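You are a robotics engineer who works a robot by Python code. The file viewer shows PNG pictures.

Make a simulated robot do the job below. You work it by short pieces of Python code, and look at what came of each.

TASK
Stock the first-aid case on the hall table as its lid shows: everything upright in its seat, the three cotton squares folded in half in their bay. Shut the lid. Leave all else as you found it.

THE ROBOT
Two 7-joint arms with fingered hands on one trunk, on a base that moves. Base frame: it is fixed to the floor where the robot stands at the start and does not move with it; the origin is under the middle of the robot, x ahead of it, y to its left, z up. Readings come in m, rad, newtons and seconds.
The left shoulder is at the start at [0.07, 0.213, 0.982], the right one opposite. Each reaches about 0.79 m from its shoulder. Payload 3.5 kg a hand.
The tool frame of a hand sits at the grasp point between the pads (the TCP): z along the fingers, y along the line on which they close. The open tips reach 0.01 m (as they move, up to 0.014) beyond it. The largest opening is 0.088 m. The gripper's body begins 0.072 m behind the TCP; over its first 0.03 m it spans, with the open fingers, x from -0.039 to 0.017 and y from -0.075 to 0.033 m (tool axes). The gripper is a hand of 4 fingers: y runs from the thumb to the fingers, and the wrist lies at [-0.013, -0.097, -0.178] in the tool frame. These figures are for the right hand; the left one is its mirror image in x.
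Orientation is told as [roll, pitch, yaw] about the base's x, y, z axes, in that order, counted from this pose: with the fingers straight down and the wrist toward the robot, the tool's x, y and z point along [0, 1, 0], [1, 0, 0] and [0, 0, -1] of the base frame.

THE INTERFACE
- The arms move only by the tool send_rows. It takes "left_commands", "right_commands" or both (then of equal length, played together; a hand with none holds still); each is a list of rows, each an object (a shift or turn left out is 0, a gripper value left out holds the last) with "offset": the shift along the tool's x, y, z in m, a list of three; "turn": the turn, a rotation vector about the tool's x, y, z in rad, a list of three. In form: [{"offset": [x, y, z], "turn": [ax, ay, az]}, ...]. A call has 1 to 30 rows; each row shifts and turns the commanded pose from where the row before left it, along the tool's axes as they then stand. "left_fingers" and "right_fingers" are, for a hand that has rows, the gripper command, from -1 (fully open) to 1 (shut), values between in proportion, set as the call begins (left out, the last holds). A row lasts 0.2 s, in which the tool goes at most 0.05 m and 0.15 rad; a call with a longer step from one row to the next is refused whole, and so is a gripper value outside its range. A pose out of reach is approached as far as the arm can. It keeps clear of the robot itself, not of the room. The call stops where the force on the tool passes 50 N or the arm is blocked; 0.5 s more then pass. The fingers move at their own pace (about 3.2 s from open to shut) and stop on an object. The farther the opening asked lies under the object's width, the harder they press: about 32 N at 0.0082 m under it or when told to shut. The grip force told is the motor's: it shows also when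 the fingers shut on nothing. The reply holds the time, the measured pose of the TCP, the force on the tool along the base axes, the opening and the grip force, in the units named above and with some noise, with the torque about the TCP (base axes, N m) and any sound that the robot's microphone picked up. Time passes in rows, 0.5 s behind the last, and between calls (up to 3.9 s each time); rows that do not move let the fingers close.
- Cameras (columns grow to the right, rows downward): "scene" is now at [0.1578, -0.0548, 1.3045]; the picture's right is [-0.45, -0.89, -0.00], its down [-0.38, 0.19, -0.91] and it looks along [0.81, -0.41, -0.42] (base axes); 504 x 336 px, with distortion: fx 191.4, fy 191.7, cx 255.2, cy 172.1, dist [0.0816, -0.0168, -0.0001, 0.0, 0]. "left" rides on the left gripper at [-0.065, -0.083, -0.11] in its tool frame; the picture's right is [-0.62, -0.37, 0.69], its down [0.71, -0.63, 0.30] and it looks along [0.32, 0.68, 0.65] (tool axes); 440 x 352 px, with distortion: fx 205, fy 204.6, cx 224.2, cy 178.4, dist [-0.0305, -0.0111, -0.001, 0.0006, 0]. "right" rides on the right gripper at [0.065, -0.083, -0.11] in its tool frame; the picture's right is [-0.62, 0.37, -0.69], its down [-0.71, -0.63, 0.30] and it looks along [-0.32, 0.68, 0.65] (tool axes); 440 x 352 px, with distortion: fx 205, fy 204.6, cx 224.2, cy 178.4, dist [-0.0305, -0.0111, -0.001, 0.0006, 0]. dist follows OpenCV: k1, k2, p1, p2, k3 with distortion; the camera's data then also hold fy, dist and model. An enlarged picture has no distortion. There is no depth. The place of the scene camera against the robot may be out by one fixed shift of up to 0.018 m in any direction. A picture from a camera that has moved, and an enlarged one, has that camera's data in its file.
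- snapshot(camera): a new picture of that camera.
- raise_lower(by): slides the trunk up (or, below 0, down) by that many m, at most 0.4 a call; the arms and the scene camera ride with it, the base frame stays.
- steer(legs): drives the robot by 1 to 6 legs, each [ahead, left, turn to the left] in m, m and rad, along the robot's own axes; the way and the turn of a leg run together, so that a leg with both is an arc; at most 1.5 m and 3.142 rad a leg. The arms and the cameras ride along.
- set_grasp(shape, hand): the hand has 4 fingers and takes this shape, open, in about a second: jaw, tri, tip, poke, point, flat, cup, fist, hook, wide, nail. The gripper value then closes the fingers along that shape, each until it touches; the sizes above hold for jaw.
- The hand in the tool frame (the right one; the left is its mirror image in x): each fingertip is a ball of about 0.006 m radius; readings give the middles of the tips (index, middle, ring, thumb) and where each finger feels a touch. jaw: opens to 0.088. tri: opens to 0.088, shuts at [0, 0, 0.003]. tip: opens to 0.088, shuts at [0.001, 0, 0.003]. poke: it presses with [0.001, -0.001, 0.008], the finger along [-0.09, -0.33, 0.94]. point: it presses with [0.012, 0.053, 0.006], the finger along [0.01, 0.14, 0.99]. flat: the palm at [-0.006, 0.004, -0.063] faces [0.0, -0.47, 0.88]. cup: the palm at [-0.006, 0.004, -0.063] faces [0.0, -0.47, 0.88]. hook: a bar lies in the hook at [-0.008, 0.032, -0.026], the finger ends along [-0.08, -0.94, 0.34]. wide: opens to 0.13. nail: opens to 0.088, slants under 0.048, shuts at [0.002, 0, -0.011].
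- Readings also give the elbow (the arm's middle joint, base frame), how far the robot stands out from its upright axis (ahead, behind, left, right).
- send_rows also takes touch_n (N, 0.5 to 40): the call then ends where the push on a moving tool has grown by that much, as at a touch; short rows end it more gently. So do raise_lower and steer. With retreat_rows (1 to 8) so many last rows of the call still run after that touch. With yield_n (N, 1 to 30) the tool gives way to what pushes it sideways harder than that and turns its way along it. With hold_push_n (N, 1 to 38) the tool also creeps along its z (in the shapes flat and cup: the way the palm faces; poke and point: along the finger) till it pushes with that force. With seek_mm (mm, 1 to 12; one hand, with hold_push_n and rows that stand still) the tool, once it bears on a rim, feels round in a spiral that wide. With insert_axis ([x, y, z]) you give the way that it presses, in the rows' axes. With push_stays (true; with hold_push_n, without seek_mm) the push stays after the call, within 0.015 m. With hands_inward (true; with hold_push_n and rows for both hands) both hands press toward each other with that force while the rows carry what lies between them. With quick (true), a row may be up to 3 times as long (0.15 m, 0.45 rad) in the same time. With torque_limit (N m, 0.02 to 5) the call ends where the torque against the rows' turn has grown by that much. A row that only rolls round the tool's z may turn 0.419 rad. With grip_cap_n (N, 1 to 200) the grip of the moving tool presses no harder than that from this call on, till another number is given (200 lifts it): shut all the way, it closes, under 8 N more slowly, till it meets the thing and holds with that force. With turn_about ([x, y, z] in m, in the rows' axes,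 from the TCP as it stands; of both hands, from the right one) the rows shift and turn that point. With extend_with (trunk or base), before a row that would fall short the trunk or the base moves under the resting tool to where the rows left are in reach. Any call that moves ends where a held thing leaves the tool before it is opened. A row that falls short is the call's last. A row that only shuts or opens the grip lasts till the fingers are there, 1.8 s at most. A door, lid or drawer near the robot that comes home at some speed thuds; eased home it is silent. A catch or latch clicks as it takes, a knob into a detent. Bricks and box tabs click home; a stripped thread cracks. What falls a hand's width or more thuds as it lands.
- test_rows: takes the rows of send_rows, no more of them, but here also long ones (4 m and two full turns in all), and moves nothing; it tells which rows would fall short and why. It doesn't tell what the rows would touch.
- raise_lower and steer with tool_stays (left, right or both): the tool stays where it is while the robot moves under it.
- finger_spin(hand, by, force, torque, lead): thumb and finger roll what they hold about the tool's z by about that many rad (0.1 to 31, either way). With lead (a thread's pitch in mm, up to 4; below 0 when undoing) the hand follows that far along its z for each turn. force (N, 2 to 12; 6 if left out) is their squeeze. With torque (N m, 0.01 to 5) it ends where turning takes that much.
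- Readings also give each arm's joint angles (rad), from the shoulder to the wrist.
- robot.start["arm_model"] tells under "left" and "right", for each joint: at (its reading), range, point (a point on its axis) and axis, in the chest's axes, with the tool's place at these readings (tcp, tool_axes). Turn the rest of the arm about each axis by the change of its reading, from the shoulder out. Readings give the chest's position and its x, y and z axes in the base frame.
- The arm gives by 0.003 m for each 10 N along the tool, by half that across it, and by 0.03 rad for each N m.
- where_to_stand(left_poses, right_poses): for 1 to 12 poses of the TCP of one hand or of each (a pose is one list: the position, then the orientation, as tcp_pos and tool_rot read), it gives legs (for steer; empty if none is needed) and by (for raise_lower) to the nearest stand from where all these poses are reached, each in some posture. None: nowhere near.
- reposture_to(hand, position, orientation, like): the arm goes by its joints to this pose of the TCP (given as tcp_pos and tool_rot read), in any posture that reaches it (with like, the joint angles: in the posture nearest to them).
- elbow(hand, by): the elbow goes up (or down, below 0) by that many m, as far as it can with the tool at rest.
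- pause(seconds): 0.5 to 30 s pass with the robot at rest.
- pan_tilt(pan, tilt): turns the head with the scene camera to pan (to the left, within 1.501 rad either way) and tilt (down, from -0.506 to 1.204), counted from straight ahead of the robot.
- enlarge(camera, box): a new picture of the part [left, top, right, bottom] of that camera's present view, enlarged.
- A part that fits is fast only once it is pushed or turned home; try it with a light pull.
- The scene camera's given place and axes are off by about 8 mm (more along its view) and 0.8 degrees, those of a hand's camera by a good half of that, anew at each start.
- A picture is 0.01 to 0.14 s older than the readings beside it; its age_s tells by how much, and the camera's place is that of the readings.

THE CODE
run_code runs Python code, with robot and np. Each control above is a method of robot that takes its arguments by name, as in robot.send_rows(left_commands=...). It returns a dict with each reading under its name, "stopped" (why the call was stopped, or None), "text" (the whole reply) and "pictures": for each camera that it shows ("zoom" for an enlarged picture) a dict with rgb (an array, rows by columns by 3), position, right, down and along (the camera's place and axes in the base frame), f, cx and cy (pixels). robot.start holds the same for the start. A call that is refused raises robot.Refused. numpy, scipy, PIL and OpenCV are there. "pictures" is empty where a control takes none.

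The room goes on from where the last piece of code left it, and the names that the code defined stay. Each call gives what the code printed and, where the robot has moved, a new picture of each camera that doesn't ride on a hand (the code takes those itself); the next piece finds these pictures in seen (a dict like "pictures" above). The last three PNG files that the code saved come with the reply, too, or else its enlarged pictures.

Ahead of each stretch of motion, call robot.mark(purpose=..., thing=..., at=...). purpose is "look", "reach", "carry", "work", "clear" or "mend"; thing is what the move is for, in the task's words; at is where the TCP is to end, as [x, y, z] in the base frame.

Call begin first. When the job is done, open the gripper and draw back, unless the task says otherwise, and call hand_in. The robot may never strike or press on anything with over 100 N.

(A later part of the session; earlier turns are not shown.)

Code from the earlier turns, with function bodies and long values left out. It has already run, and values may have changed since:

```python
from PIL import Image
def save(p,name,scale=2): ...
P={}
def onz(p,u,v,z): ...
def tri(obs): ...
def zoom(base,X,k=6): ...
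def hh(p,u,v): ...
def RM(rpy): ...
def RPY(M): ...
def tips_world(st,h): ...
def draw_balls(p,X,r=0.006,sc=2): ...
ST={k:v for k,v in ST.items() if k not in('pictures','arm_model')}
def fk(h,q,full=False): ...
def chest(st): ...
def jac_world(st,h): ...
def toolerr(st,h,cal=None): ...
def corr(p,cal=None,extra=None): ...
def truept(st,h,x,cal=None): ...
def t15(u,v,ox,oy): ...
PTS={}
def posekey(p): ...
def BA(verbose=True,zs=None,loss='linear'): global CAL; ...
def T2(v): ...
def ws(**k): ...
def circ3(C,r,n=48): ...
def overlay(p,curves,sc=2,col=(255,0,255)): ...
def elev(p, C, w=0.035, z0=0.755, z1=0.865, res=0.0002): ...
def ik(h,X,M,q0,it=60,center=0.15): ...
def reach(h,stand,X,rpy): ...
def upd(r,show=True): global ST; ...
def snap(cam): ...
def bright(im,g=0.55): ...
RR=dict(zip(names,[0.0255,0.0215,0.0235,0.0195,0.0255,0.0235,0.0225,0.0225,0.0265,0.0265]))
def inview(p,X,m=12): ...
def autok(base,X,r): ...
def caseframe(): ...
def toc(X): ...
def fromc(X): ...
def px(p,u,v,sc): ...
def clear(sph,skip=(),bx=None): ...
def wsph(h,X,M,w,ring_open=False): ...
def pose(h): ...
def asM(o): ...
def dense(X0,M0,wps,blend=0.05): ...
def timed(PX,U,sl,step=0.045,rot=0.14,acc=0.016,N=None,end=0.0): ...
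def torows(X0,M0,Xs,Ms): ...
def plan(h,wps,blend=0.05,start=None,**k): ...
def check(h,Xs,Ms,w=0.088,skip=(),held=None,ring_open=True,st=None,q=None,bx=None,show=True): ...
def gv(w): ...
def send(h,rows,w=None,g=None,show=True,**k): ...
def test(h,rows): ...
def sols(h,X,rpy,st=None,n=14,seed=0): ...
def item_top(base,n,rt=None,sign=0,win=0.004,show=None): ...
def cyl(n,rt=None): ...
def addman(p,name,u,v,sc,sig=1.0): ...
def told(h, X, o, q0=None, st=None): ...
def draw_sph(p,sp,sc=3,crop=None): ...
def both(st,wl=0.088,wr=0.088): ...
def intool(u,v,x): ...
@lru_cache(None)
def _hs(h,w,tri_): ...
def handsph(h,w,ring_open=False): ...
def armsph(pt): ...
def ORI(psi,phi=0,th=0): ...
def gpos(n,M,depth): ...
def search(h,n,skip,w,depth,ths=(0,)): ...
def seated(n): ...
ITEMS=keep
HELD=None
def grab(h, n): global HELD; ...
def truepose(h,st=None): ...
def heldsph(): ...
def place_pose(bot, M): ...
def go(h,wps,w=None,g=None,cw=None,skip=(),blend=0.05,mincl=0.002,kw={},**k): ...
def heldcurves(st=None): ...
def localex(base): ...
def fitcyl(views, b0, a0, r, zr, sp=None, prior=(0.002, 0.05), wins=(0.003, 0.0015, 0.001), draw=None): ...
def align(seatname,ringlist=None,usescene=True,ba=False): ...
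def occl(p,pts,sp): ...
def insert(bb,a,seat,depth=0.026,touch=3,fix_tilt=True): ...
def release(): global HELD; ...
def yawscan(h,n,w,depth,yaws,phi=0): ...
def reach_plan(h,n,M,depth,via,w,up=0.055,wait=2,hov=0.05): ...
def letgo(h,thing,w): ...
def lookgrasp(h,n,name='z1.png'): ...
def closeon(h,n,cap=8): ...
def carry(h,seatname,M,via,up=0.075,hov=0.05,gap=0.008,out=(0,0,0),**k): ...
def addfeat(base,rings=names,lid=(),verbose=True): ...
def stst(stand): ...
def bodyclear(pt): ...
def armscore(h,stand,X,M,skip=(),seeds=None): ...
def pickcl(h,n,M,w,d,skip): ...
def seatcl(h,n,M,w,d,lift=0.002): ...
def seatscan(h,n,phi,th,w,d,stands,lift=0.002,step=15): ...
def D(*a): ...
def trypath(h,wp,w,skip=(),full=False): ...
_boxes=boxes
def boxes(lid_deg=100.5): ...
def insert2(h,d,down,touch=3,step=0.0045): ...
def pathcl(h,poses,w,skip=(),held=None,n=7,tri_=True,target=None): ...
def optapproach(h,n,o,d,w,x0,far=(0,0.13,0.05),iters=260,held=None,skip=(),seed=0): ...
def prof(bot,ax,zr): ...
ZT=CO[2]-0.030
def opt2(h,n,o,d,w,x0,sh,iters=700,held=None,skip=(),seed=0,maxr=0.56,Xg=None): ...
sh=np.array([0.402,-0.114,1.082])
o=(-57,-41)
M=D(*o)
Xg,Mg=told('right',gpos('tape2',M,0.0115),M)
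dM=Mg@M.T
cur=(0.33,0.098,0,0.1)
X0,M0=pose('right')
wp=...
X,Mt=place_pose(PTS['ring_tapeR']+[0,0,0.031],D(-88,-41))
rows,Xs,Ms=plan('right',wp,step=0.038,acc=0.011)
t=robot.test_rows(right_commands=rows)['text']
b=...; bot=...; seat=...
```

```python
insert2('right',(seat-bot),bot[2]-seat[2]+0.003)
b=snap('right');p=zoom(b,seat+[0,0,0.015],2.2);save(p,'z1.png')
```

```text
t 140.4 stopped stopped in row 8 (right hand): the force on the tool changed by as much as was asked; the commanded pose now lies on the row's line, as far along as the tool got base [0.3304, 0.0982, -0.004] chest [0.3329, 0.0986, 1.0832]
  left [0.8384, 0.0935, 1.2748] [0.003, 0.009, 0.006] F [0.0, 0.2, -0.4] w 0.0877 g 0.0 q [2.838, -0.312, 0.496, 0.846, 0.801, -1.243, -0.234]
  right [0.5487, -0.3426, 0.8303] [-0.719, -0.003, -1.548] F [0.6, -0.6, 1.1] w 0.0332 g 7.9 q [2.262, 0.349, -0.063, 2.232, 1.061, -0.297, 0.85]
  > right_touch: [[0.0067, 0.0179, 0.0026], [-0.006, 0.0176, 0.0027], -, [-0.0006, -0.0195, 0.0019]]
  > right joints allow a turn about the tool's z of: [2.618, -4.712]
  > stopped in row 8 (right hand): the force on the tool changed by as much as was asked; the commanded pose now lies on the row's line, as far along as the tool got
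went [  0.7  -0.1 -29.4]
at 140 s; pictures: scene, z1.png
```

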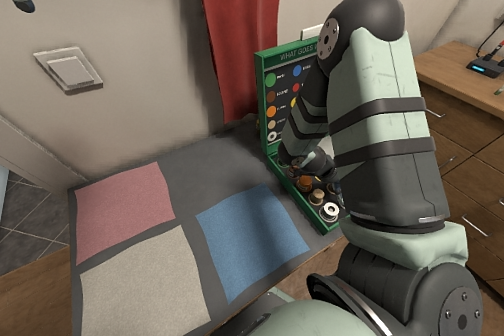

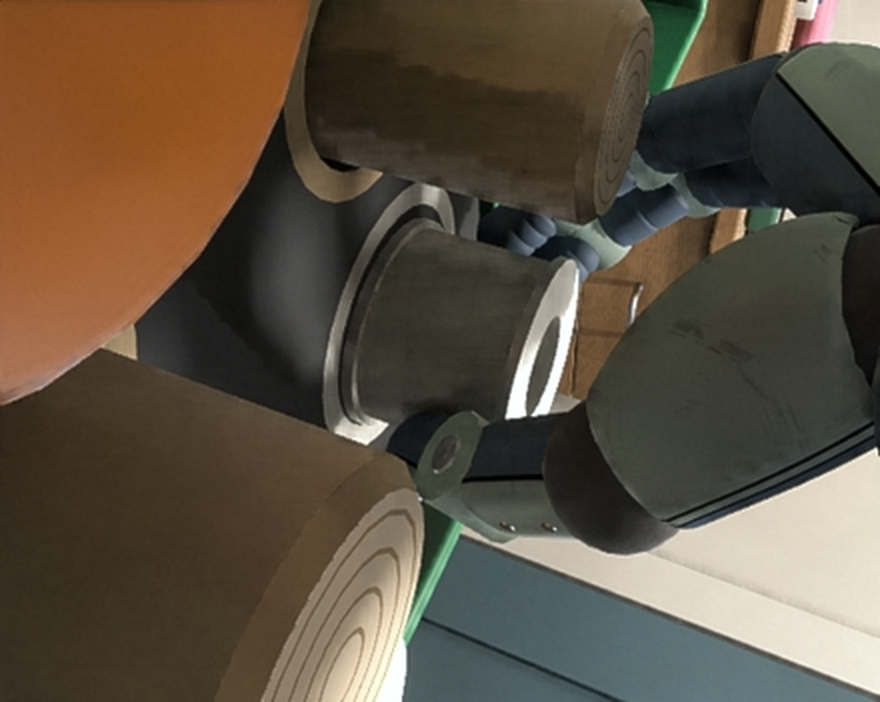

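```python
release();ITEMS['arnica'][3]=0.055
o=[]
for psi in range(-145,-90,5):
    for phi in range(25,71,5):
        M=D(psi,phi);c_,k=pickcl('left','arnica',M,0.05,0.012,[])
        if c_>0.006: o.append((round(c_*1000),psi,phi,k))
for ph in range(25,71,5): print(sorted([a for a in o if a[2]==ph],reverse=True)[:4])
stands=[(0.38,-0.1,0,0.1),(0.39,-0.15,0,0.1),(0.40,-0.15,0,0.05),(0.37,0.0,-0.35,0.1),(0.37,-0.05,-0.3,0.1),(0.36,0.08,-0.55,0.1)]
for oo in[(-115,45),(-120,50),(-122,55),(-125,60)]:
    M=D(*oo);X=gpos('arnica',M,0.012);print(oo,[(round(float(r[0]),2),round(float(r[1][3]),2) if r[1] is not None else None) for r in[armscore('left',s,X,M,skip=['towel','towel2']) for s in stands]])
for phi in(50,55):
    print(phi);seatscan('left','arnica',phi,0,0.04,0.012,stands,0.0,step=10)
for s in stands:
    pass
```

```text
[]
[]
[]
[]
[]
[]
[(9, -110, 55, 'towel2'), (8, -115, 55, 'towel2'), (8, -120, 55, 'towel2'), (7, -125, 55, 'towel2')]
[(12, -115, 60, 'towel2'), (11, -120, 60, 'towel2'), (10, -125, 60, 'towel2'), (9, -130, 60, 'towel2')]
[(14, -120, 65, 'towel2'), (14, -125, 65, 'towel2'), (13, -130, 65, 'towel2'), (9, -115, 65, 'lidP')]
[(6, -115, 70, 'table'), (6, -120, 70, 'table'), (6, -125, 70, 'table'), (6, -130, 70, 'table')]
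(-115, 45) [(0.08, 0.91), (0.19, 1.16), (0.24, 1.3), (0.22, 1.0), (0.27, 1.15), (0.26, 0.84)]
(-120, 50) [(0.13, 0.79), (0.19, 1.14), (0.21, 1.28), (0.23, 1.0), (0.27, 1.14), (0.27, 0.86)]
(-122, 55) [(0.2, 0.86), (0.21, 1.15), (0.23, 1.3), (0.25, 1.03), (0.25, 1.15), (0.26, 0.89)]
(-125, 60) [(0.29, 0.88), (0.23, 1.14), (0.25, 1.29), (0.27, 1.02), (0.32, 1.14), (0.32, 0.9)]
50
    seat psi -180 2 crepe2 [0.19, 0.13, 0.13, 0.12, 0.15, 0.14]
    seat psi -110 2 crepe2 [-0.0, -0.03, -0.0, 0.16, 0.07, 0.22]
    seat psi -100 3 tape1 [-0.0, -0.03, -0.11, 0.1, 0.12, -0.04]
    seat psi -80 5 crepe2 [-0.13, -0.05, -0.13, -0.06, 0.1, -0.27]
    seat psi -10 2 crepe2 [-0.54, -0.48, -0.43, -0.6, -0.53, -0.68]
    seat psi 0 6 crepe2 [-0.56, -0.5, -0.45, -0.61, -0.55, -0.68]
    seat psi 10 3 tabs [-0.58, -0.51, -0.47, -0.61, -0.56, -0.53]
    seat psi 80 4 tabs [-0.46, -0.38, -0.35, -0.38, -0.38, -0.47]
    seat psi 90 7 lidB [-0.43, -0.34, -0.31, -0.34, -0.3, -0.34]
    seat psi 100 2 lidB [-0.39, -0.29, -0.26, -0.26, -0.24, -0.22]
    seat psi 170 5 crepe2 [0.19, 0.19, 0.14, 0.15, 0.14, 0.17]
55
    seat psi -180 3 crepe2 [0.25, 0.19, 0.15, 0.17, 0.17, 0.19]
    seat psi -10 2 crepe2 [-0.56, -0.5, -0.45, -0.62, -0.55, -0.71]
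    seat psi 0 6 crepe2 [-0.58, -0.52, -0.48, -0.64, -0.58, -0.69]
    seat psi 10 3 tabs [-0.6, -0.54, -0.5, -0.63, -0.58, -0.52]
at 140 s; pictures: none, as the robot has not moved
```

```python
print('far corner',tri([px(P['h2'],731,264,2.5),px(P['h3a'],598,214,2),px(P['h4'],778,347,2.5)]))
print('near corner',tri([px(P['h2'],463,186,2.5),px(P['h3'],334,662,2.5),px(P['c2b'],191,602,2.5)]))
# hem as seen from the first stand, cut at the hem's height
for u,v in[(240,336),(300,292),(360,282),(430,268),(490,235),(550,183),(600,178),(650,188),(680,186)]: print(onz(*px(P['behind1'],u,v,2.5),0.880))
for u,v in[(345,620),(375,570),(420,535),(470,505),(505,470),(530,410),(552,374),(603,372)]: print('h3',onz(*px(P['h3'],u,v,2.5),0.880))
for oo in[(-120,62),(-122,67)]:
    M=D(*oo);X=gpos('arnica',M,0.012);print(oo,pickcl('right','arnica',M,0.05,0.012,[]),pickcl('right','arnica',M,0.05,0.012,['towel2']))
    for by in(0.1,0.17,0.24):
        print('  ',by,[[round(float(armscore('right',(bx,by,th,dz),X,M,skip=['towel','towel2'])[0]),2) for dz in(0.0,0.1)] for bx,th in[(0.33,0),(0.38,0),(0.33,0.3),(0.33,-0.3)]])
    ws(right_poses=[[*X,*RPY(M)]])
```

```text
far corner (array([ 0.9642, -0.29  ,  0.8808]), [0.004185992662125227, 0.0028172165297665097, 0.003767109663364017])
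near corner (array([ 0.9813, -0.1527,  0.8846]), [0.0010370474814291944, 0.0010351493631083888, 0.001009077560912889])
[ 0.9847 -0.1535  0.88  ]
[ 0.9907 -0.175   0.88  ]
[ 0.9853 -0.1907  0.88  ]
[ 0.9798 -0.2097  0.88  ]
[ 0.9821 -0.2302  0.88  ]
[ 0.991 -0.255  0.88 ]
[ 0.9852 -0.268   0.88  ]
[ 0.9743 -0.2778  0.88  ]
[ 0.9705 -0.2855  0.88  ]
h3 [ 0.9866 -0.1634  0.88  ]
h3 [ 0.9881 -0.177   0.88  ]
h3 [ 0.9843 -0.191   0.88  ]
h3 [ 0.9778 -0.2066  0.88  ]
h3 [ 0.975  -0.2235  0.88  ]
h3 [ 0.9794 -0.2517  0.88  ]
h3 [ 0.9804 -0.274   0.88  ]
h3 [ 0.9643 -0.2892  0.88  ]
(-120, 62) (np.float64(0.0038011437349065487), 'towel') (np.float64(0.0038011437349065487), 'towel')
   0.1 [[0.3, 0.27], [0.29, 0.3], [0.35, 0.44], [-0.03, -0.01]]
   0.17 [[0.39, 0.33], [0.36, 0.45], [0.42, 0.29], [0.06, -0.09]]
   0.24 [[0.49, 0.41], [0.46, 0.38], [0.5, 0.44], [0.07, -0.01]]
{'stopped': None, 'text': 'legs: [[0.0, 0.0, 0.262]]\nby: 0.0', 'legs': [[0.0, 0.0, 0.262]], 'by': 0.0}
(-122, 67) (np.float64(0.008095049536657368), 'towel') (np.float64(0.008095049536657368), 'towel')
   0.1 [[0.23, 0.27], [0.22, 0.28], [0.27, 0.33], [-0.05, -0.0]]
   0.17 [[0.31, 0.26], [0.28, 0.34], [0.32, 0.37], [0.06, -0.12]]
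   0.24 [[0.41, 0.31], [0.36, 0.29], [0.42, 0.36], [-0.03, -0.03]]
{'stopped': None, 'text': 'legs: [[0.075, -0.075, 0.0]]\nby: 0.0', 'legs': [[0.075, -0.075, 0.0]], 'by': 0.0}
at 140 s; pictures: scene
```

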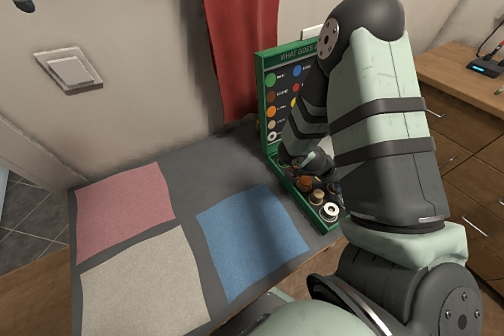

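```python
def boxes(lid_deg=100.5):
    b_=_boxes(lid_deg);I=np.eye(3)
    for n,lo,hi in(('towel',[0.975,-0.28,0.88],[1.06,-0.15,1.42]),('towel2',[0.962,-0.305,0.879],[1.06,-0.27,1.42])):
        lo,hi=np.array(lo),np.array(hi);b_[n]=((lo+hi)/2,I,(hi-lo)/2)
    return b_
BX=boxes()
for d in(0.013,0.02):
    o=[]
    for psi in range(-140,-100,5):
        for phi in range(55,86,5):
            M=D(psi,phi);c_,k=pickcl('right','arnica',M,0.048,d,[])
            if c_>0.005: o.append((round(c_*1000),psi,phi,k,round(float(armscore('right',cur,gpos('arnica',M,d),M,skip=['towel','towel2','table'])[0]),2)))
    print(d)
    for ph in range(55,86,5): print('  ',sorted([a for a in o if a[2]==ph],reverse=True)[:4])
for phi in(65,70,75):
    for lift in(0,0.006):
        print(phi,lift);seatscan('right','arnica',phi,0,0.039,0.013,[cur],lift,step=5)
```

```text
0.013
   []
   [(7, -115, 60, 'lidP', 0.28)]
   [(7, -120, 65, 'towel', 0.28), (6, -115, 65, 'lidP', 0.33)]
   [(15, -120, 70, 'towel', 0.29), (6, -115, 70, 'lidP', 0.29)]
   [(17, -120, 75, 'lidP', 0.18), (11, -125, 75, 'towel', 0.19), (6, -115, 75, 'lidP', 0.16)]
   [(18, -120, 80, 'lidP', 0.07), (18, -125, 80, 'towel', -0.1), (7, -115, 80, 'lidP', 0.08), (6, -130, 80, 'towel', 0.01)]
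   [(9, -120, 85, 'table', 0.24), (9, -125, 85, 'table', -0.1), (9, -130, 85, 'table', 0.02), (8, -115, 85, 'lidP', 0.08)]
0.02
   []
   [(8, -115, 60, 'towel', 0.27)]
   [(7, -115, 65, 'lidP', 0.34), (7, -120, 65, 'towel', 0.28)]
   [(15, -120, 70, 'towel', 0.28), (7, -115, 70, 'lidP', 0.28)]
   [(17, -120, 75, 'table', 0.17), (11, -125, 75, 'towel', 0.18), (7, -115, 75, 'lidP', 0.16)]
   [(13, -120, 80, 'table', 0.08), (13, -125, 80, 'table', -0.09), (8, -115, 80, 'lidP', 0.12), (6, -130, 80, 'towel', 0.01)]
   []
65 0
    seat psi -10 3 crepe2 [0.19]
    seat psi -5 5 crepe2 [0.22]
    seat psi 0 6 foam [0.21]
    seat psi 5 6 tabs [0.17]
    seat psi 10 4 tabs [0.2]
    seat psi 15 2 tabs [0.27]
65 0.006
    seat psi -10 3 crepe2 [0.18]
    seat psi -5 5 crepe2 [0.2]
    seat psi 0 7 crepe2 [0.24]
    seat psi 5 6 tabs [0.22]
    seat psi 10 4 tabs [0.23]
    seat psi 15 2 tabs [0.33]
70 0
    seat psi -15 1 crepe2 [0.12]
    seat psi -10 3 foam [0.13]
    seat psi -5 3 foam [0.09]
    seat psi 0 3 foam [0.01]
    seat psi 5 3 foam [0.0]
    seat psi 10 3 foam [0.13]
    seat psi 15 2 tabs [0.12]
70 0.006
    seat psi -15 1 crepe2 [0.14]
    seat psi -10 3 crepe2 [0.16]
    seat psi -5 5 crepe2 [0.14]
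    seat psi 0 7 crepe2 [0.05]
    seat psi 5 6 tabs [0.03]
    seat psi 10 4 tabs [0.13]
    seat psi 15 2 tabs [0.18]
75 0
75 0.006
    seat psi -15 1 crepe2 [0.02]
    seat psi -10 4 crepe2 [0.02]
    seat psi -5 5 foam [-0.05]
    seat psi 0 5 foam [-0.13]
    seat psi 5 4 cR [-0.08]
    seat psi 10 2 cR [0.03]
    seat psi 15 1 cR [0.02]
at 140 s; pictures: none, as the robot has not moved
```

```python
oa=(-120,71)
AP3=opt2('right','arnica',oa,0.013,0.05,[[-0.07,0.17,0.04,0.0,-0.02],[-0.04,0.07,0.02,0,0],[-0.028,0.018,0.008,0,0]],sh,iters=700)
X0,M0=pose('right');Xg=gpos('arnica',D(*oa),0.013)
seatX=seatcl('right','arnica',D(-3,71),0.039,0.013,0.008)[2]
seq=[(X0+[0,0,0.055],M0),([0.72,-0.2,0.91],D(-100,5))]+[(X,D(*o_)) for X,o_ in AP3]+[(X,D(*o_)) for X,o_ in AP3[::-1][1:]]+[([0.78,-0.17,0.92],D(-70,71)),([0.70,-0.30,0.93],D(-25,71)),(seatX+[0,0,0.07],D(-3,71)),(seatX,D(-3,71))]
rows=torows(X0,M0,[np.array(s[0],float) for s in seq],[s[1] for s in seq])
print(robot.test_rows(right_commands=rows)['text'])
PX,U,sl=dense(X0,M0,[(s[0],s[1],0.005) for s in seq]);Xs,Ms=timed(PX,U,sl,step=0.03)
check('right',Xs,Ms,w=0.045,skip=['arnica','tape2'],ring_open=True)
```

```text
[-0.07  0.17  0.04] [-120.   61.] 0.457 (np.float64(0.023007353249509855), 'lidP', np.float64(0.8333333333333333))
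   [-0.0149  0.0704  0.0137] [-124.8   73.4] 0.512 (np.float64(0.01967883050670017), 'arnica', np.float64(0.6666666666666666))
   [-0.0176  0.0119 -0.0013] [-127.7   76.7] 0.523 (np.float64(0.015664375298431617), 'arnica', np.float64(1.0))
   [0. 0. 0.] [-120   71] 0.514 
right hand would fall short: row 10, 11, 12, 13 (row 10: joint 5, 7 at its end (1 is at the shoulder); short by 0.048 m and 0.297 rad; another posture of the arm reaches the last pose; with extend_with the robot looks for a place from which the rows are in reach)
right fingertips at the last pose, as now bent (base frame): [[0.683, -0.343, 0.843], [0.683, -0.346, 0.83], [0.655, -0.405, 0.836], [0.636, -0.343, 0.836]]
50 rows; ik err 0.4458 q [ 0.86  0.4  -1.4   1.49 -0.06  1.99  2.33] elbow [ 0.59 -0.26  0.91] [('crepe2', 3, 49), ('crepe1', 7, 49), ('tabs', 8, 49), ('foam', 10, 49), ('lidP', 18, 24), ('lidL', 18, 24)]
at 140 s; pictures: scene
```

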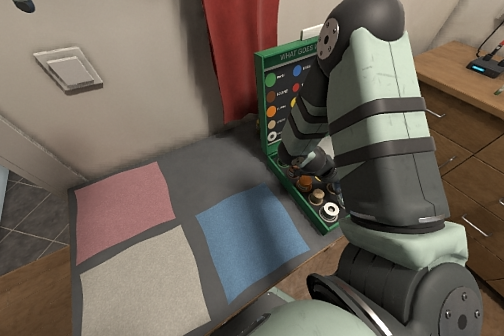

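```python
oa=(-122,73);M=D(*oa);print(pickcl('right','arnica',M,0.05,0.015,[]))
Xg,Mg=told('right',gpos('arnica',M,0.015),M,q0=[1.6,0.1,0.3,1.3,1.0,0.2,2.0]);dM=Mg@M.T
X0,M0=pose('right')
wp=[(X0+[0,0,0.055],M0,0.03),([0.72,-0.19,0.92],D(-100,8),0.08),(Xg+[-0.07,0.18,0.04],dM@D(-120,62),0.05),(Xg+[-0.02,0.075,0.014],dM@D(-123,73),0.02),(Xg+[-0.024,0.018,0.006],dM@D(-125,75))]
rows,ok=trypath('right',wp,0.05,skip=['tape2'])
```

```text
(np.float64(0.015326960214966007), 'towel')
22 rows; ik err 0.0028 q [ 1.52 -0.18 -0.05  0.91  1.31 -0.06  2.38] elbow [ 0.69 -0.06  1.04] [('lidP', 11, 20), ('lidB', 11, 20), ('lidL', 11, 19), ('arnica', 15, 21), ('tape1', 17, 0), ('foam', 19, 0)]
    every row is in reach
at 140 s; pictures: scene
```

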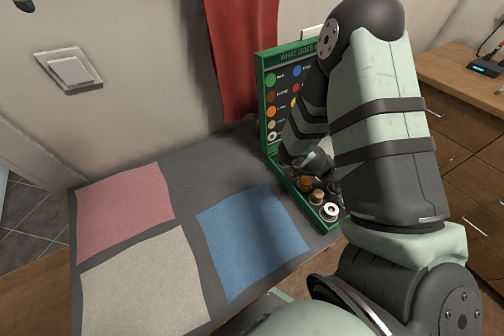

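```python
wp=[(X0+[0,0,0.055],M0,0.03),([0.72,-0.19,0.92],D(-100,8),0.08),(Xg+[-0.06,0.18,0.04],dM@D(-120,62),0.05),(Xg+[-0.013,0.078,0.015],dM@D(-125,73),0.02),(Xg+[-0.02,0.016,0.004],dM@D(-127,75))]
rows,Xs,Ms=plan('right',wp,acc=0.011);check('right',Xs+toolerr(ST,'right')[0],Ms,w=0.05,skip=['tape2'],ring_open=True)
t=robot.test_rows(right_commands=rows)['text'];print(t)
if t.startswith('every'):
    letgo('right','tape roll',0.045)
    robot.mark(purpose='reach',thing='arnica jar behind the lid',at=Xg.tolist());send('right',rows,w=0.051)
    b=snap('right');cv=cyl('arnica')
    q=corr(b);q['rgb']=bright(q['rgb'],0.75);Image.fromarray(overlay(q,cv,2.5)).save('right.png')
    p=zoom(b,[*ITEMS['arnica'][:2],0.81],3);q=corr(p);q['rgb']=bright(q['rgb'],0.75);Image.fromarray(overlay(q,cv,2)).save('z1.png')
```

```text
23 rows; ik err 0.0035 q [ 1.46 -0.19 -0.11  0.78  1.31 -0.15  2.33] elbow [ 0.69 -0.06  1.02] [('arnica', 12, 22), ('foam', 16, 0), ('lidP', 17, 22), ('lidB', 17, 22), ('tape1', 17, 0), ('lidL', 17, 20)]
every row is in reach
right fingertips at the last pose, as now bent (base frame): [[0.939, -0.315, 0.833], [0.938, -0.313, 0.82], [0.905, -0.256, 0.821], [0.966, -0.276, 0.826]]
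t 146.9 stopped None base [0.3304, 0.0983, -0.004] chest [0.3337, 0.0994, 1.0835]
  left [0.8383, 0.0941, 1.275] [0.001, 0.009, 0.006] F [-0.2, 0.5, -0.2] w 0.0877 g 0.1 q [2.84, -0.311, 0.501, 0.85, 0.806, -1.241, -0.234]
  right [0.9491, -0.2946, 0.8271] [1.314, -0.002, -2.229] F [0.3, -0.4, -0.1] w 0.0512 g 0.1 q [1.485, -0.178, -0.072, 0.834, 1.325, -0.101, 2.342]
  > right joints allow a turn about the tool's z of: [3.84, -2.793]
at 147 s; pictures: scene, right.png, z1.png
```

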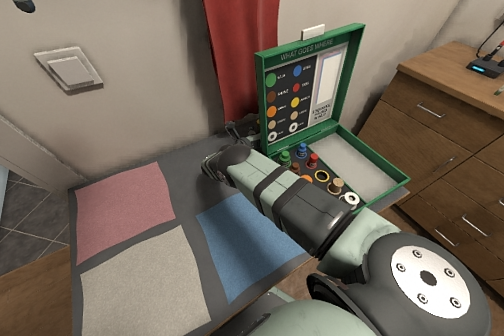

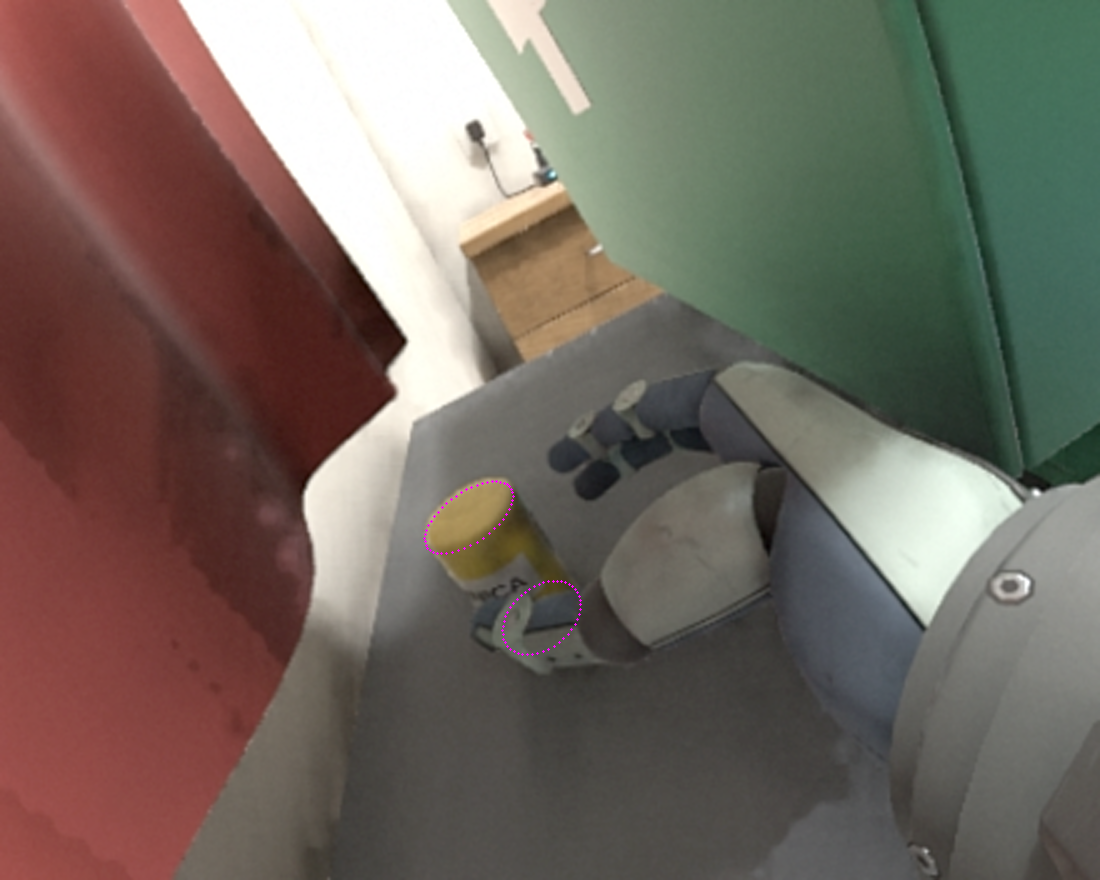

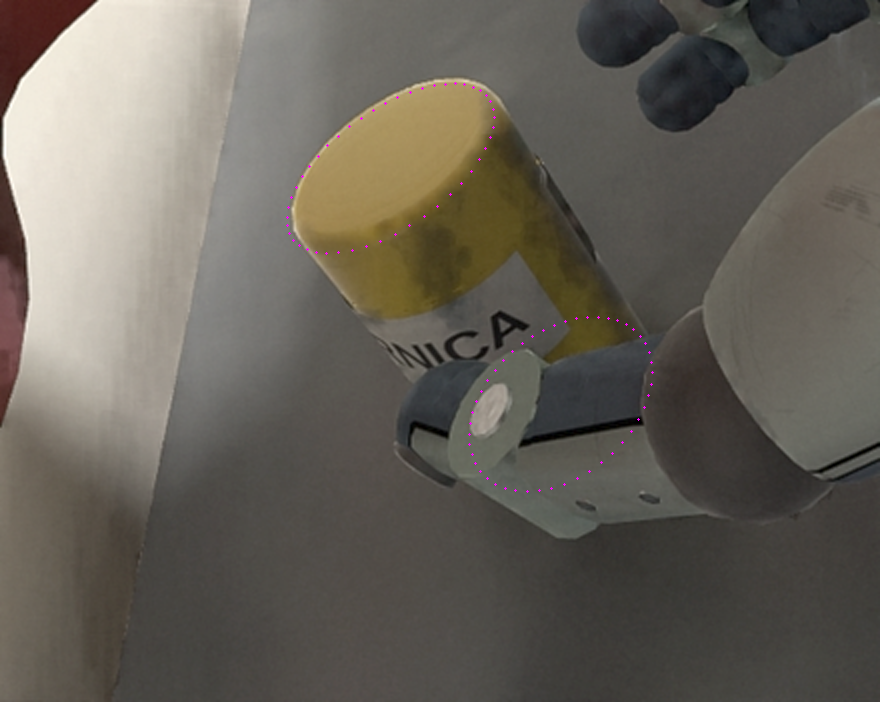

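```python
ITEMS['arnica'][0]-=0.0005;ITEMS['arnica'][1]-=0.0012
M=D(-121,73);Xg,Mg=told('right',gpos('arnica',M,0.015)+0.001*M[:,2],M);dM=Mg@M.T
rows,Xs,Ms=plan('right',[(Xg,Mg)],acc=0.007);check('right',Xs+toolerr(ST,'right')[0],Ms,w=0.051,ring_open=True)
send('right',rows)
b,p=lookgrasp('right','arnica')
Xt,Mt_=truepose('right');print(Mt_.T@(np.array([*ITEMS['arnica'][:2],Xt[2]])-Xt))
```

```text
5 rows; ik err 0.0 q [ 1.48 -0.11 -0.04  0.8   1.23  0.01  2.26] elbow [ 0.69 -0.08  1.03] [('arnica', 7, 4), ('towel', 16, 4), ('table', 19, 4), ('lidP', 20, 0), ('lidB', 20, 0), ('lidL', 20, 4)]
t 148.1 stopped None base [0.3304, 0.0982, -0.004] chest [0.3337, 0.0994, 1.0835]
  left [0.8383, 0.094, 1.2749] [0.003, 0.009, 0.006] F [0.0, 0.5, -0.1] w 0.0877 g 0.1 q [2.84, -0.311, 0.501, 0.85, 0.806, -1.241, -0.234]
  right [0.97, -0.3125, 0.823] [1.281, 0.0, -2.135] F [0.0, -0.5, -0.5] w 0.0512 g 0.0 q [1.517, -0.126, -0.087, 0.874, 1.197, -0.017, 2.311]
  > right joints allow a turn about the tool's z of: [3.491, -4.014]
[0.0005 0.0001 0.0017]
at 148 s; pictures: scene, z1.png
```

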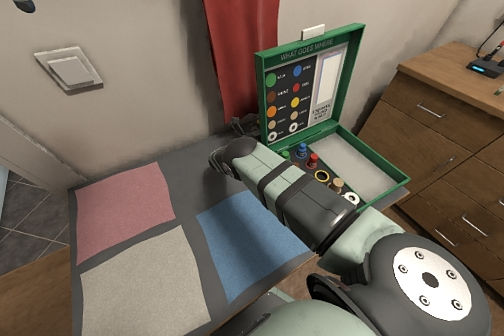

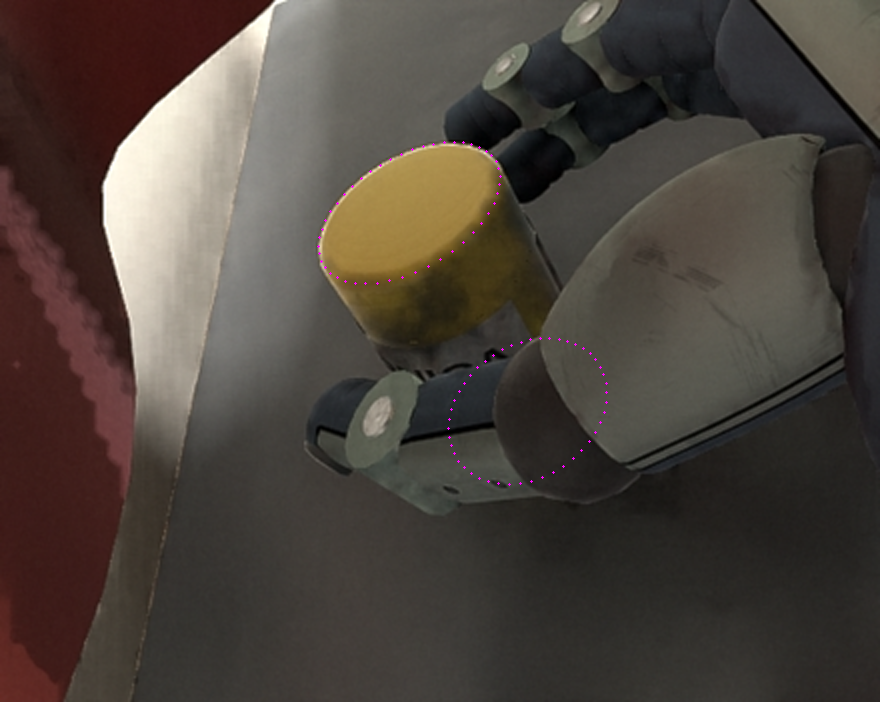

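```python
tc=closeon('right','arnica')
b=snap('right');p=zoom(b,[0.974,-0.307,0.815],2.3);Image.fromarray(overlay(corr(p),heldcurves(),2)).save('z1.png')
X0,M0=pose('right');SP=np.array([0.885,-0.105,ZT])
X,Mt=place_pose(SP+[0,0,0.004],D(-112,73))
wp=[(X0+[-0.004,0.006,0.011],M0,0.008),(X0+[-0.016,0.085,0.018],M0,0.03),(X+[0.004,-0.008,0.014],Mt,0.012),(X,Mt)]
rows,Xs,Ms=plan('right',wp,step=0.035,acc=0.01);check('right',Xs+toolerr(ST,'right')[0],Ms,w=0.03,held=heldsph(),ring_open=True)
t=robot.test_rows(right_commands=rows)['text'];print(t)
```

```text
t 150.0 stopped None base [0.3304, 0.0982, -0.004] chest [0.3337, 0.0994, 1.0835]
  left [0.8383, 0.094, 1.2749] [0.003, 0.009, 0.006] F [-0.1, 0.7, -0.2] w 0.0877 g 0.0 q [2.84, -0.311, 0.501, 0.85, 0.806, -1.241, -0.234]
  right [0.9698, -0.3124, 0.8229] [1.279, 0.0, -2.134] F [0.0, -0.4, -0.4] w 0.0264 g 8.1 q [1.518, -0.126, -0.087, 0.876, 1.197, -0.017, 2.313]
  > left_mean force: [0.02, 0.57, -0.2]
  > right_mean force: [0.1, -0.4, -0.25]
  > right_touch: [[0.0073, 0.0135, 0.0033], [-0.0067, 0.0148, 0.0035], -, [-0.0007, -0.018, 0.0018]]
  > right joints allow a turn about the tool's z of: [3.491, -4.014]
[[0.0062, 0.0185, 0.0045], [-0.0076, 0.019, 0.003], [-0.0207, -0.0059, -0.051], [-0.0002, -0.0225, 0.0029]]
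{'h': 'right', 'n': 'arnica', 'r': 0.0167, 'hh': 0.055, 'bot': array([-0.0385,  0.0001,  0.014 ]), 'ax': array([ 0.9554, -0.0027, -0.2952])}
axis at tips [-0.0009  0.      0.0024] touch [[0.0073, 0.0135, 0.0033], [-0.0067, 0.0148, 0.0035], None, [-0.0007, -0.018, 0.0018]]
10 rows; ik err 0.0819 q [ 1.65 -0.38  0.23  1.32  1.45 -0.02  2.65] elbow [0.67 0.   1.08] [('held-table', 4, 9), ('towel', 17, 0), ('lidP', 20, 0), ('lidL', 20, 0), ('table', 23, 9), ('lidB', 24, 2)]
right hand would fall short: row 7, 8, 9, 10 (row 7: joint 2, 5 at its end (1 is at the shoulder); short by 0.01 m and 0.017 rad; the last pose is in reach with the trunk moved by 0.1 m; with extend_with the robot looks for a place from which the rows are in reach)
right fingertips at the last pose, as now bent (base frame): [[0.882, -0.129, 0.832], [0.877, -0.128, 0.819], [0.835, -0.084, 0.82], [0.894, -0.091, 0.825]]
at 150 s; pictures: scene, z1.png
```

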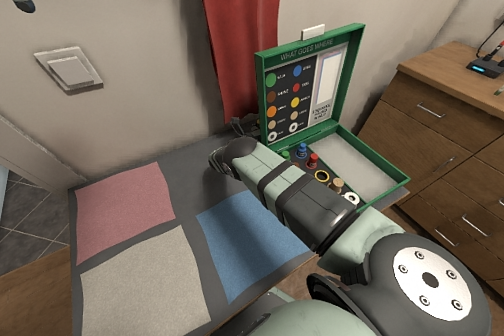

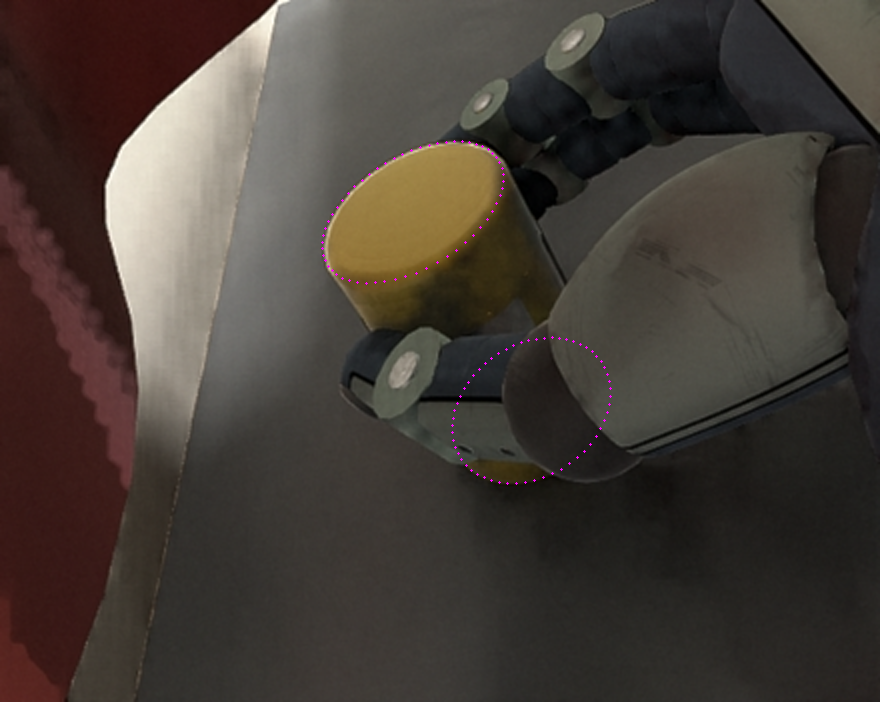

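```python
SP=np.array([0.895,-0.135,ZT])
X,Mt=place_pose(SP+[0,0,0.004],D(-88,73))
wp=[(X0+[-0.004,0.006,0.011],M0,0.008),(X0+[-0.016,0.085,0.018],dM@D(-116,73),0.03),(X+[0.004,-0.008,0.014],Mt,0.012),(X,Mt)]
rows,Xs,Ms=plan('right',wp,step=0.035,acc=0.01);check('right',Xs+toolerr(ST,'right')[0],Ms,w=0.03,held=heldsph(),ring_open=True)
seq=list(zip(Xs,Ms))+[(X+[0,0,0.004],D(-85,0))]
t=robot.test_rows(right_commands=torows(X0,M0,[s[0] for s in seq],[s[1] for s in seq]))['text'];print(t)
if t.startswith('every'):
    robot.mark(purpose='carry',thing='arnica jar, out from behind the lid for a grip from above',at=(X-[0,0,0.004]).tolist());send('right',rows)
    Xt,Mt_=truepose('right');print('bottom',Xt+Mt_@HELD['bot'],Mt_@HELD['ax'])
    b=snap('right');p=zoom(b,SP+[0,0,0.035],2.3);Image.fromarray(overlay(corr(p),heldcurves(),2)).save('z1.png')
```

```text
10 rows; ik err 0.0001 q [ 1.74 -0.32  0.2   1.73  1.45  0.57  2.81] elbow [ 0.68 -0.01  1.1 ] [('held-table', 4, 9), ('towel', 17, 0), ('lidP', 19, 4), ('lidL', 19, 4), ('lidB', 20, 4), ('table', 23, 9)]
every row is in reach
right fingertips at the last pose, as now bent (base frame): [[0.902, -0.158, 0.826], [0.889, -0.16, 0.827], [0.872, -0.136, 0.881], [0.892, -0.119, 0.827]]
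t 152.8 stopped None base [0.3304, 0.0982, -0.004] chest [0.3334, 0.0997, 1.0826]
  left [0.8383, 0.0949, 1.2749] [0.001, 0.009, 0.006] F [-0.3, 0.4, -0.2] w 0.0877 g 0.1 q [2.838, -0.314, 0.494, 0.841, 0.803, -1.248, -0.236]
  right [0.8938, -0.1401, 0.8265] [1.281, -0.007, -1.548] F [0.2, -0.8, -0.6] w 0.0279 g 8.0 q [1.756, -0.365, 0.138, 1.775, 1.401, 0.534, 2.862]
  > right_touch: [[0.0074, 0.015, 0.0031], [-0.0083, 0.0154, 0.0027], -, [-0.0004, -0.0183, 0.0017]]
  > right joints allow a turn about the tool's z of: [2.967, 0.0]
bottom [ 0.8949 -0.1354  0.7828] [-0.0026  0.0036  1.    ]
at 153 s; pictures: scene, z1.png
```

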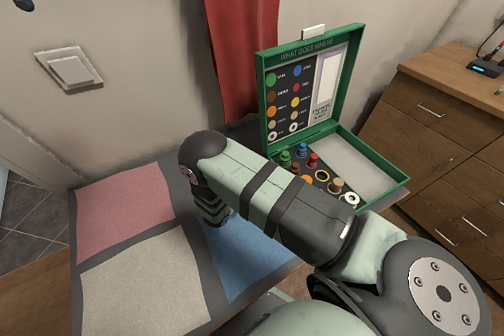

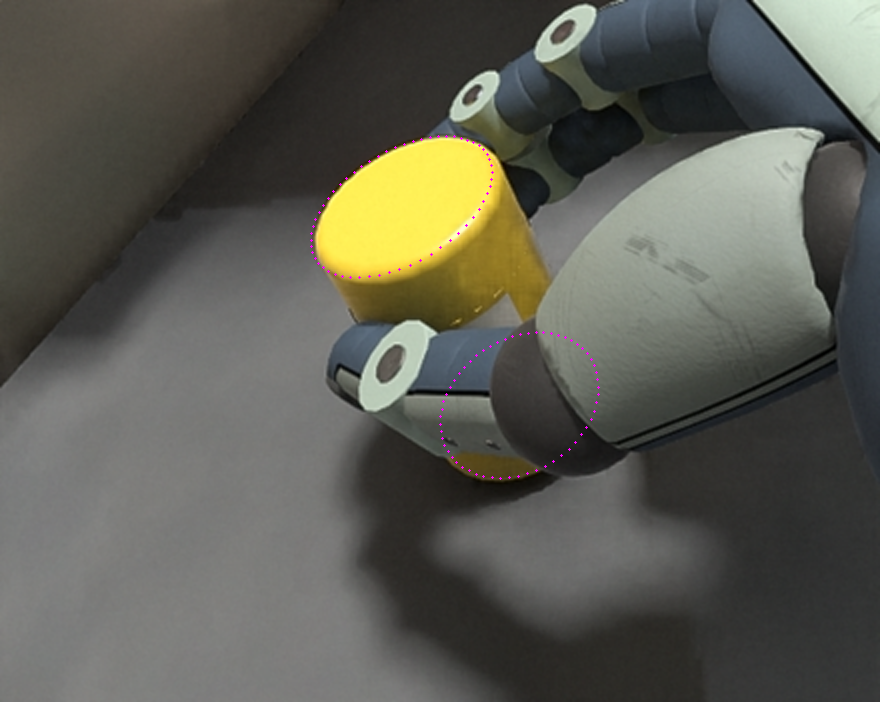

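```python
insert2('right',np.zeros(3),0.009,touch=2,step=0.003)
Xt,Mt_=truepose('right');bt=Xt+Mt_@HELD['bot'];print('bottom',bt)
ITEMS['arnica']=[bt[0],bt[1],0.0167,0.055,ZT];HELD=None
for phi in(0,-15):
    print(phi);seatscan('right','arnica',phi,0,0.04,0.012,[cur],0.0,step=20)
M=D(-85,-8);Xg,Mg=told('right',gpos('arnica',M,0.0125),M)
rows,Xs,Ms=plan('right',[(Xg,Mg)],acc=0.02);check('right',Xs+toolerr(ST,'right')[0],Ms,w=0.05,ring_open=True)
t=robot.test_rows(right_commands=rows)['text'];print(t)
```

```text
t 154.0 stopped stopped in row 3 (right hand): the force on the tool changed by as much as was asked; the commanded pose now lies on the row's line, as far along as the tool got base [0.3304, 0.0983, -0.004] chest [0.3334, 0.0998, 1.0826]
  left [0.8384, 0.095, 1.2747] [0.001, 0.009, 0.006] F [0.0, 0.8, -0.2] w 0.0877 g 0.0 q [2.836, -0.314, 0.494, 0.84, 0.803, -1.248, -0.236]
  right [0.895, -0.1404, 0.8224] [1.281, -0.009, -1.548] F [0.3, -0.2, 0.6] w 0.0276 g 7.6 q [1.74, -0.363, 0.131, 1.758, 1.398, 0.538, 2.859]
  > right_touch: [[0.0066, 0.0143, 0.0029], [-0.0076, 0.0154, 0.0022], -, [0.001, -0.0177, 0.0027]]
  > right joints allow a turn about the tool's z of: [2.967, 0.0]
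  > stopped in row 3 (right hand): the force on the tool changed by as much as was asked; the commanded pose now lies on the row's line, as far along as the tool got
went [ 1.2 -0.3 -4.1]
bottom [ 0.8961 -0.1358  0.7787]
0
    seat psi -180 2 crepe2 [0.48]
    seat psi -160 2 crepe2 [0.58]
    seat psi -140 9 crepe2 [0.56]
    seat psi -120 15 foam [0.41]
    seat psi -100 15 foam [0.27]
    seat psi -80 15 foam [0.16]
    seat psi -60 15 foam [0.09]
    seat psi -40 10 tabs [0.1]
    seat psi -20 4 tabs [0.16]
    seat psi 0 3 crepe2 [0.27]
    seat psi 20 4 tabs [0.41]
    seat psi 40 11 tabs [0.39]
    seat psi 60 13 tabs [0.38]
    seat psi 80 15 foam [0.37]
    seat psi 100 15 foam [0.36]
    seat psi 120 15 foam [0.33]
    seat psi 140 7 crepe2 [0.26]
    seat psi 160 2 crepe2 [0.38]
-15
    seat psi -180 2 crepe2 [0.49]
    seat psi -160 4 crepe2 [0.54]
    seat psi -140 11 tabs [0.52]
    seat psi -120 14 foam [0.62]
    seat psi -100 14 foam [0.46]
    seat psi -80 14 foam [0.31]
    seat psi -60 14 foam [0.18]
    seat psi -40 4 tabs [0.1]
    seat psi -20 2 tabs [0.08]
    seat psi 0 3 crepe2 [0.12]
    seat psi 20 3 crepe2 [0.22]
    seat psi 40 9 crepe2 [0.36]
    seat psi 60 14 foam [0.33]
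    seat psi 80 14 foam [0.31]
    seat psi 100 14 foam [0.29]
    seat psi 120 11 crepe2 [0.26]
    seat psi 140 2 crepe2 [0.48]
13 rows; ik err 0.0 q [ 1.91 -0.23  0.14  1.04  1.08 -0.8   0.89] elbow [ 0.68 -0.04  1.15] [('arnica', 6, 10), ('table', 21, 0), ('lidP', 46, 1), ('lidL', 46, 1), ('lidB', 46, 1), ('towel', 50, 12)]
every row is in reach
right fingertips at the last pose, as now bent (base frame): [[0.905, -0.158, 0.822], [0.889, -0.16, 0.824], [0.881, -0.139, 0.884], [0.895, -0.119, 0.823]]
at 154 s; pictures: scene
```

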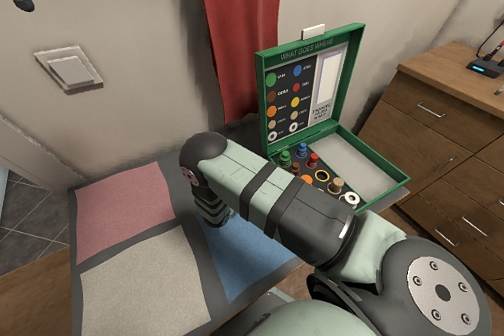

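```python
M=D(-20,0);Xg,Mg=told('right',gpos('arnica',M,0.0125),M)
rows,Xs,Ms=plan('right',[(Xg,Mg)],acc=0.02);check('right',Xs+toolerr(ST,'right')[0],Ms,w=0.052,ring_open=True)
t=robot.test_rows(right_commands=rows)['text'];print(t)
if t.startswith('every'):
    letgo('right','arnica jar',0.054)
    robot.mark(purpose='reach',thing='arnica jar',at=Xg.tolist());send('right',rows)
    b,p=lookgrasp('right','arnica')
```

```text
15 rows; ik err 0.0 q [2.24 0.16 0.24 1.8  0.47 0.19 0.22] elbow [ 0.65 -0.15  1.24] [('arnica', 6, 14), ('table', 21, 0), ('lidP', 32, 7), ('lidL', 32, 7), ('towel', 37, 14), ('lidB', 37, 4)]
every row is in reach
right fingertips at the last pose, as now bent (base frame): [[0.916, -0.139, 0.823], [0.912, -0.155, 0.823], [0.886, -0.16, 0.881], [0.876, -0.132, 0.823]]
t 159.2 stopped None base [0.3304, 0.0983, -0.004] chest [0.3332, 0.0993, 1.0835]
  left [0.838, 0.0944, 1.2751] [0.003, 0.009, 0.006] F [-0.3, 0.5, -0.7] w 0.0877 g 0.0 q [2.84, -0.312, 0.499, 0.846, 0.806, -1.241, -0.236]
  right [0.8968, -0.1408, 0.8258] [0.002, -0.005, -0.363] F [-0.1, -0.6, 0.2] w 0.0552 g 0.1 q [2.276, -0.141, -0.101, 1.826, 0.103, 0.145, 0.44]
  > right joints allow a turn about the tool's z of: [2.443, -2.269]
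at 159 s; pictures: scene, z1.png
```

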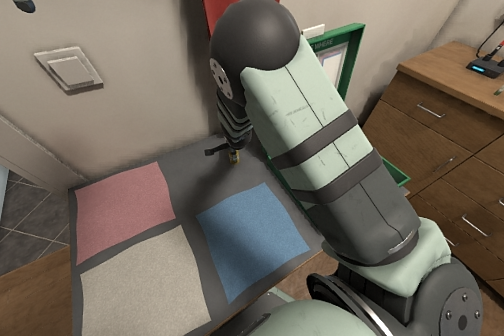

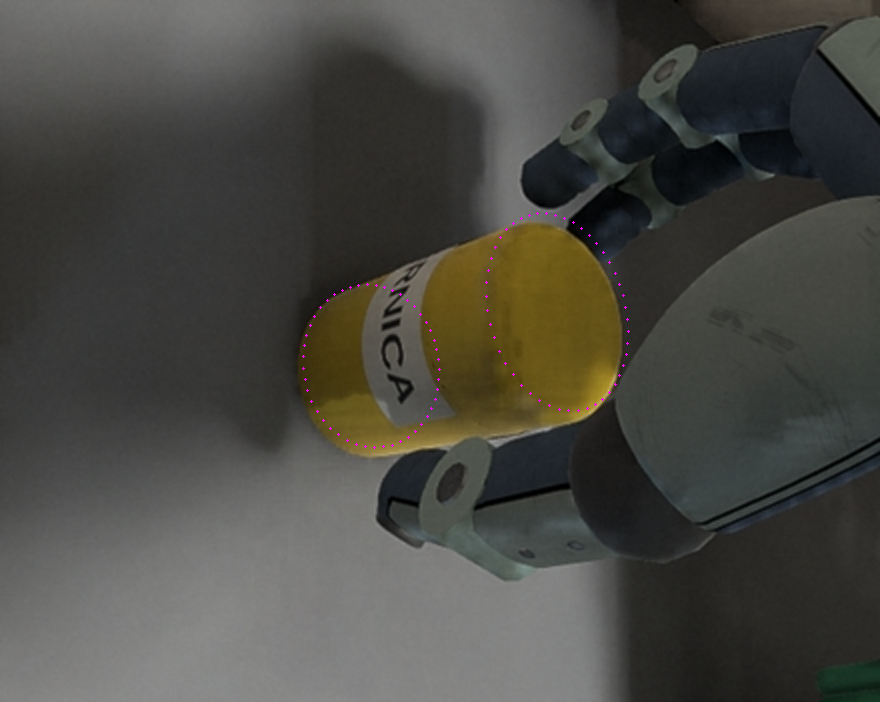

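```python
tc=closeon('right','arnica')
rows,ok,X=carry('right','arnica',D(65,0),[([0.76,-0.16,0.925],D(15,0),0.06)],up=0.085,hov=0.06)
if ok and ST['right_width']>0.015:
    robot.mark(purpose='carry',thing='arnica jar',at=(X-[0,0,0.03]).tolist());send('right',rows)
    bb,a,seat=align('arnica')
```

```text
t 161.1 stopped None base [0.3304, 0.0983, -0.004] chest [0.3331, 0.0994, 1.0835]
  left [0.838, 0.0945, 1.2751] [0.001, 0.009, 0.006] F [-0.3, 0.4, -0.5] w 0.0877 g 0.2 q [2.838, -0.312, 0.499, 0.846, 0.806, -1.241, -0.236]
  right [0.8969, -0.1407, 0.8259] [0.004, -0.007, -0.363] F [0.4, -0.7, -0.2] w 0.0257 g 8.0 q [2.276, -0.141, -0.101, 1.827, 0.103, 0.147, 0.442]
  > left_mean force: [-0.18, 0.51, -0.65]
  > right_mean force: [0.2, -0.43, 0.13]
  > right_touch: [[0.0073, 0.0134, 0.0047], [-0.0059, 0.0133, 0.0041], -, [0.002, -0.0193, 0.0027]]
  > right joints allow a turn about the tool's z of: [2.443, -2.269]
[[0.007, 0.0178, 0.0044], [-0.008, 0.0172, 0.0033], [-0.0216, -0.0072, -0.0503], [-0.0004, -0.0233, 0.0016]]
{'h': 'right', 'n': 'arnica', 'r': 0.0167, 'hh': 0.055, 'bot': array([0.0004, 0.0005, 0.0456]), 'ax': array([ 0.005,  0.003, -1.   ])}
axis at tips [0.0006 0.0006 0.0031] touch [[0.0073, 0.0134, 0.0047], [-0.0059, 0.0133, 0.0041], None, [0.002, -0.0193, 0.0027]]
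17 rows; ik err 0.0 q [ 2.5   0.62 -0.99  1.78 -1.04 -0.7  -1.63] elbow [ 0.55 -0.3   1.25] [('held-foam', 4, 16), ('held-table', 11, 0), ('held-crepe2', 19, 15), ('held-iodinecap', 20, 11), ('crepe2', 27, 16), ('tabs', 30, 16)]
every row is in reach
t 165.1 stopped None base [0.3304, 0.0983, -0.004] chest [0.3325, 0.0978, 1.0831]
  left [0.8378, 0.0939, 1.2753] [0.003, 0.009, 0.006] F [-0.3, 0.2, -0.3] w 0.0877 g 0.0 q [2.836, -0.309, 0.497, 0.846, 0.805, -1.243, -0.237]
  right [0.6595, -0.3494, 0.8605] [0.014, 0.003, 1.131] F [0.2, -0.6, -0.3] w 0.026 g 7.9 q [2.555, 0.646, -0.963, 1.773, -0.958, -0.75, -1.646]
  > right_touch: [[0.0073, 0.0137, 0.0032], [-0.0055, 0.013, 0.0033], -, [0.0, -0.0196, 0.0033]]
  > right joints allow a turn about the tool's z of: [5.585, -1.92]
right [('ring_arnica', [-0.2, -0.1, 0.0])]
scene [('ring_arnica', [0.1, -0.0, 0.0])]
fitcyl shift [-1.  -2.7] axis [-0.055 -0.021  0.998] inliers [(28, 32), (9, 27)]
ex [ 0.2  0.   0.1  0.  -0.1 -0. ] bottom minus seat mm [ 1.3 -4.6  8.4]
at 165 s; pictures: scene, fit.png
```

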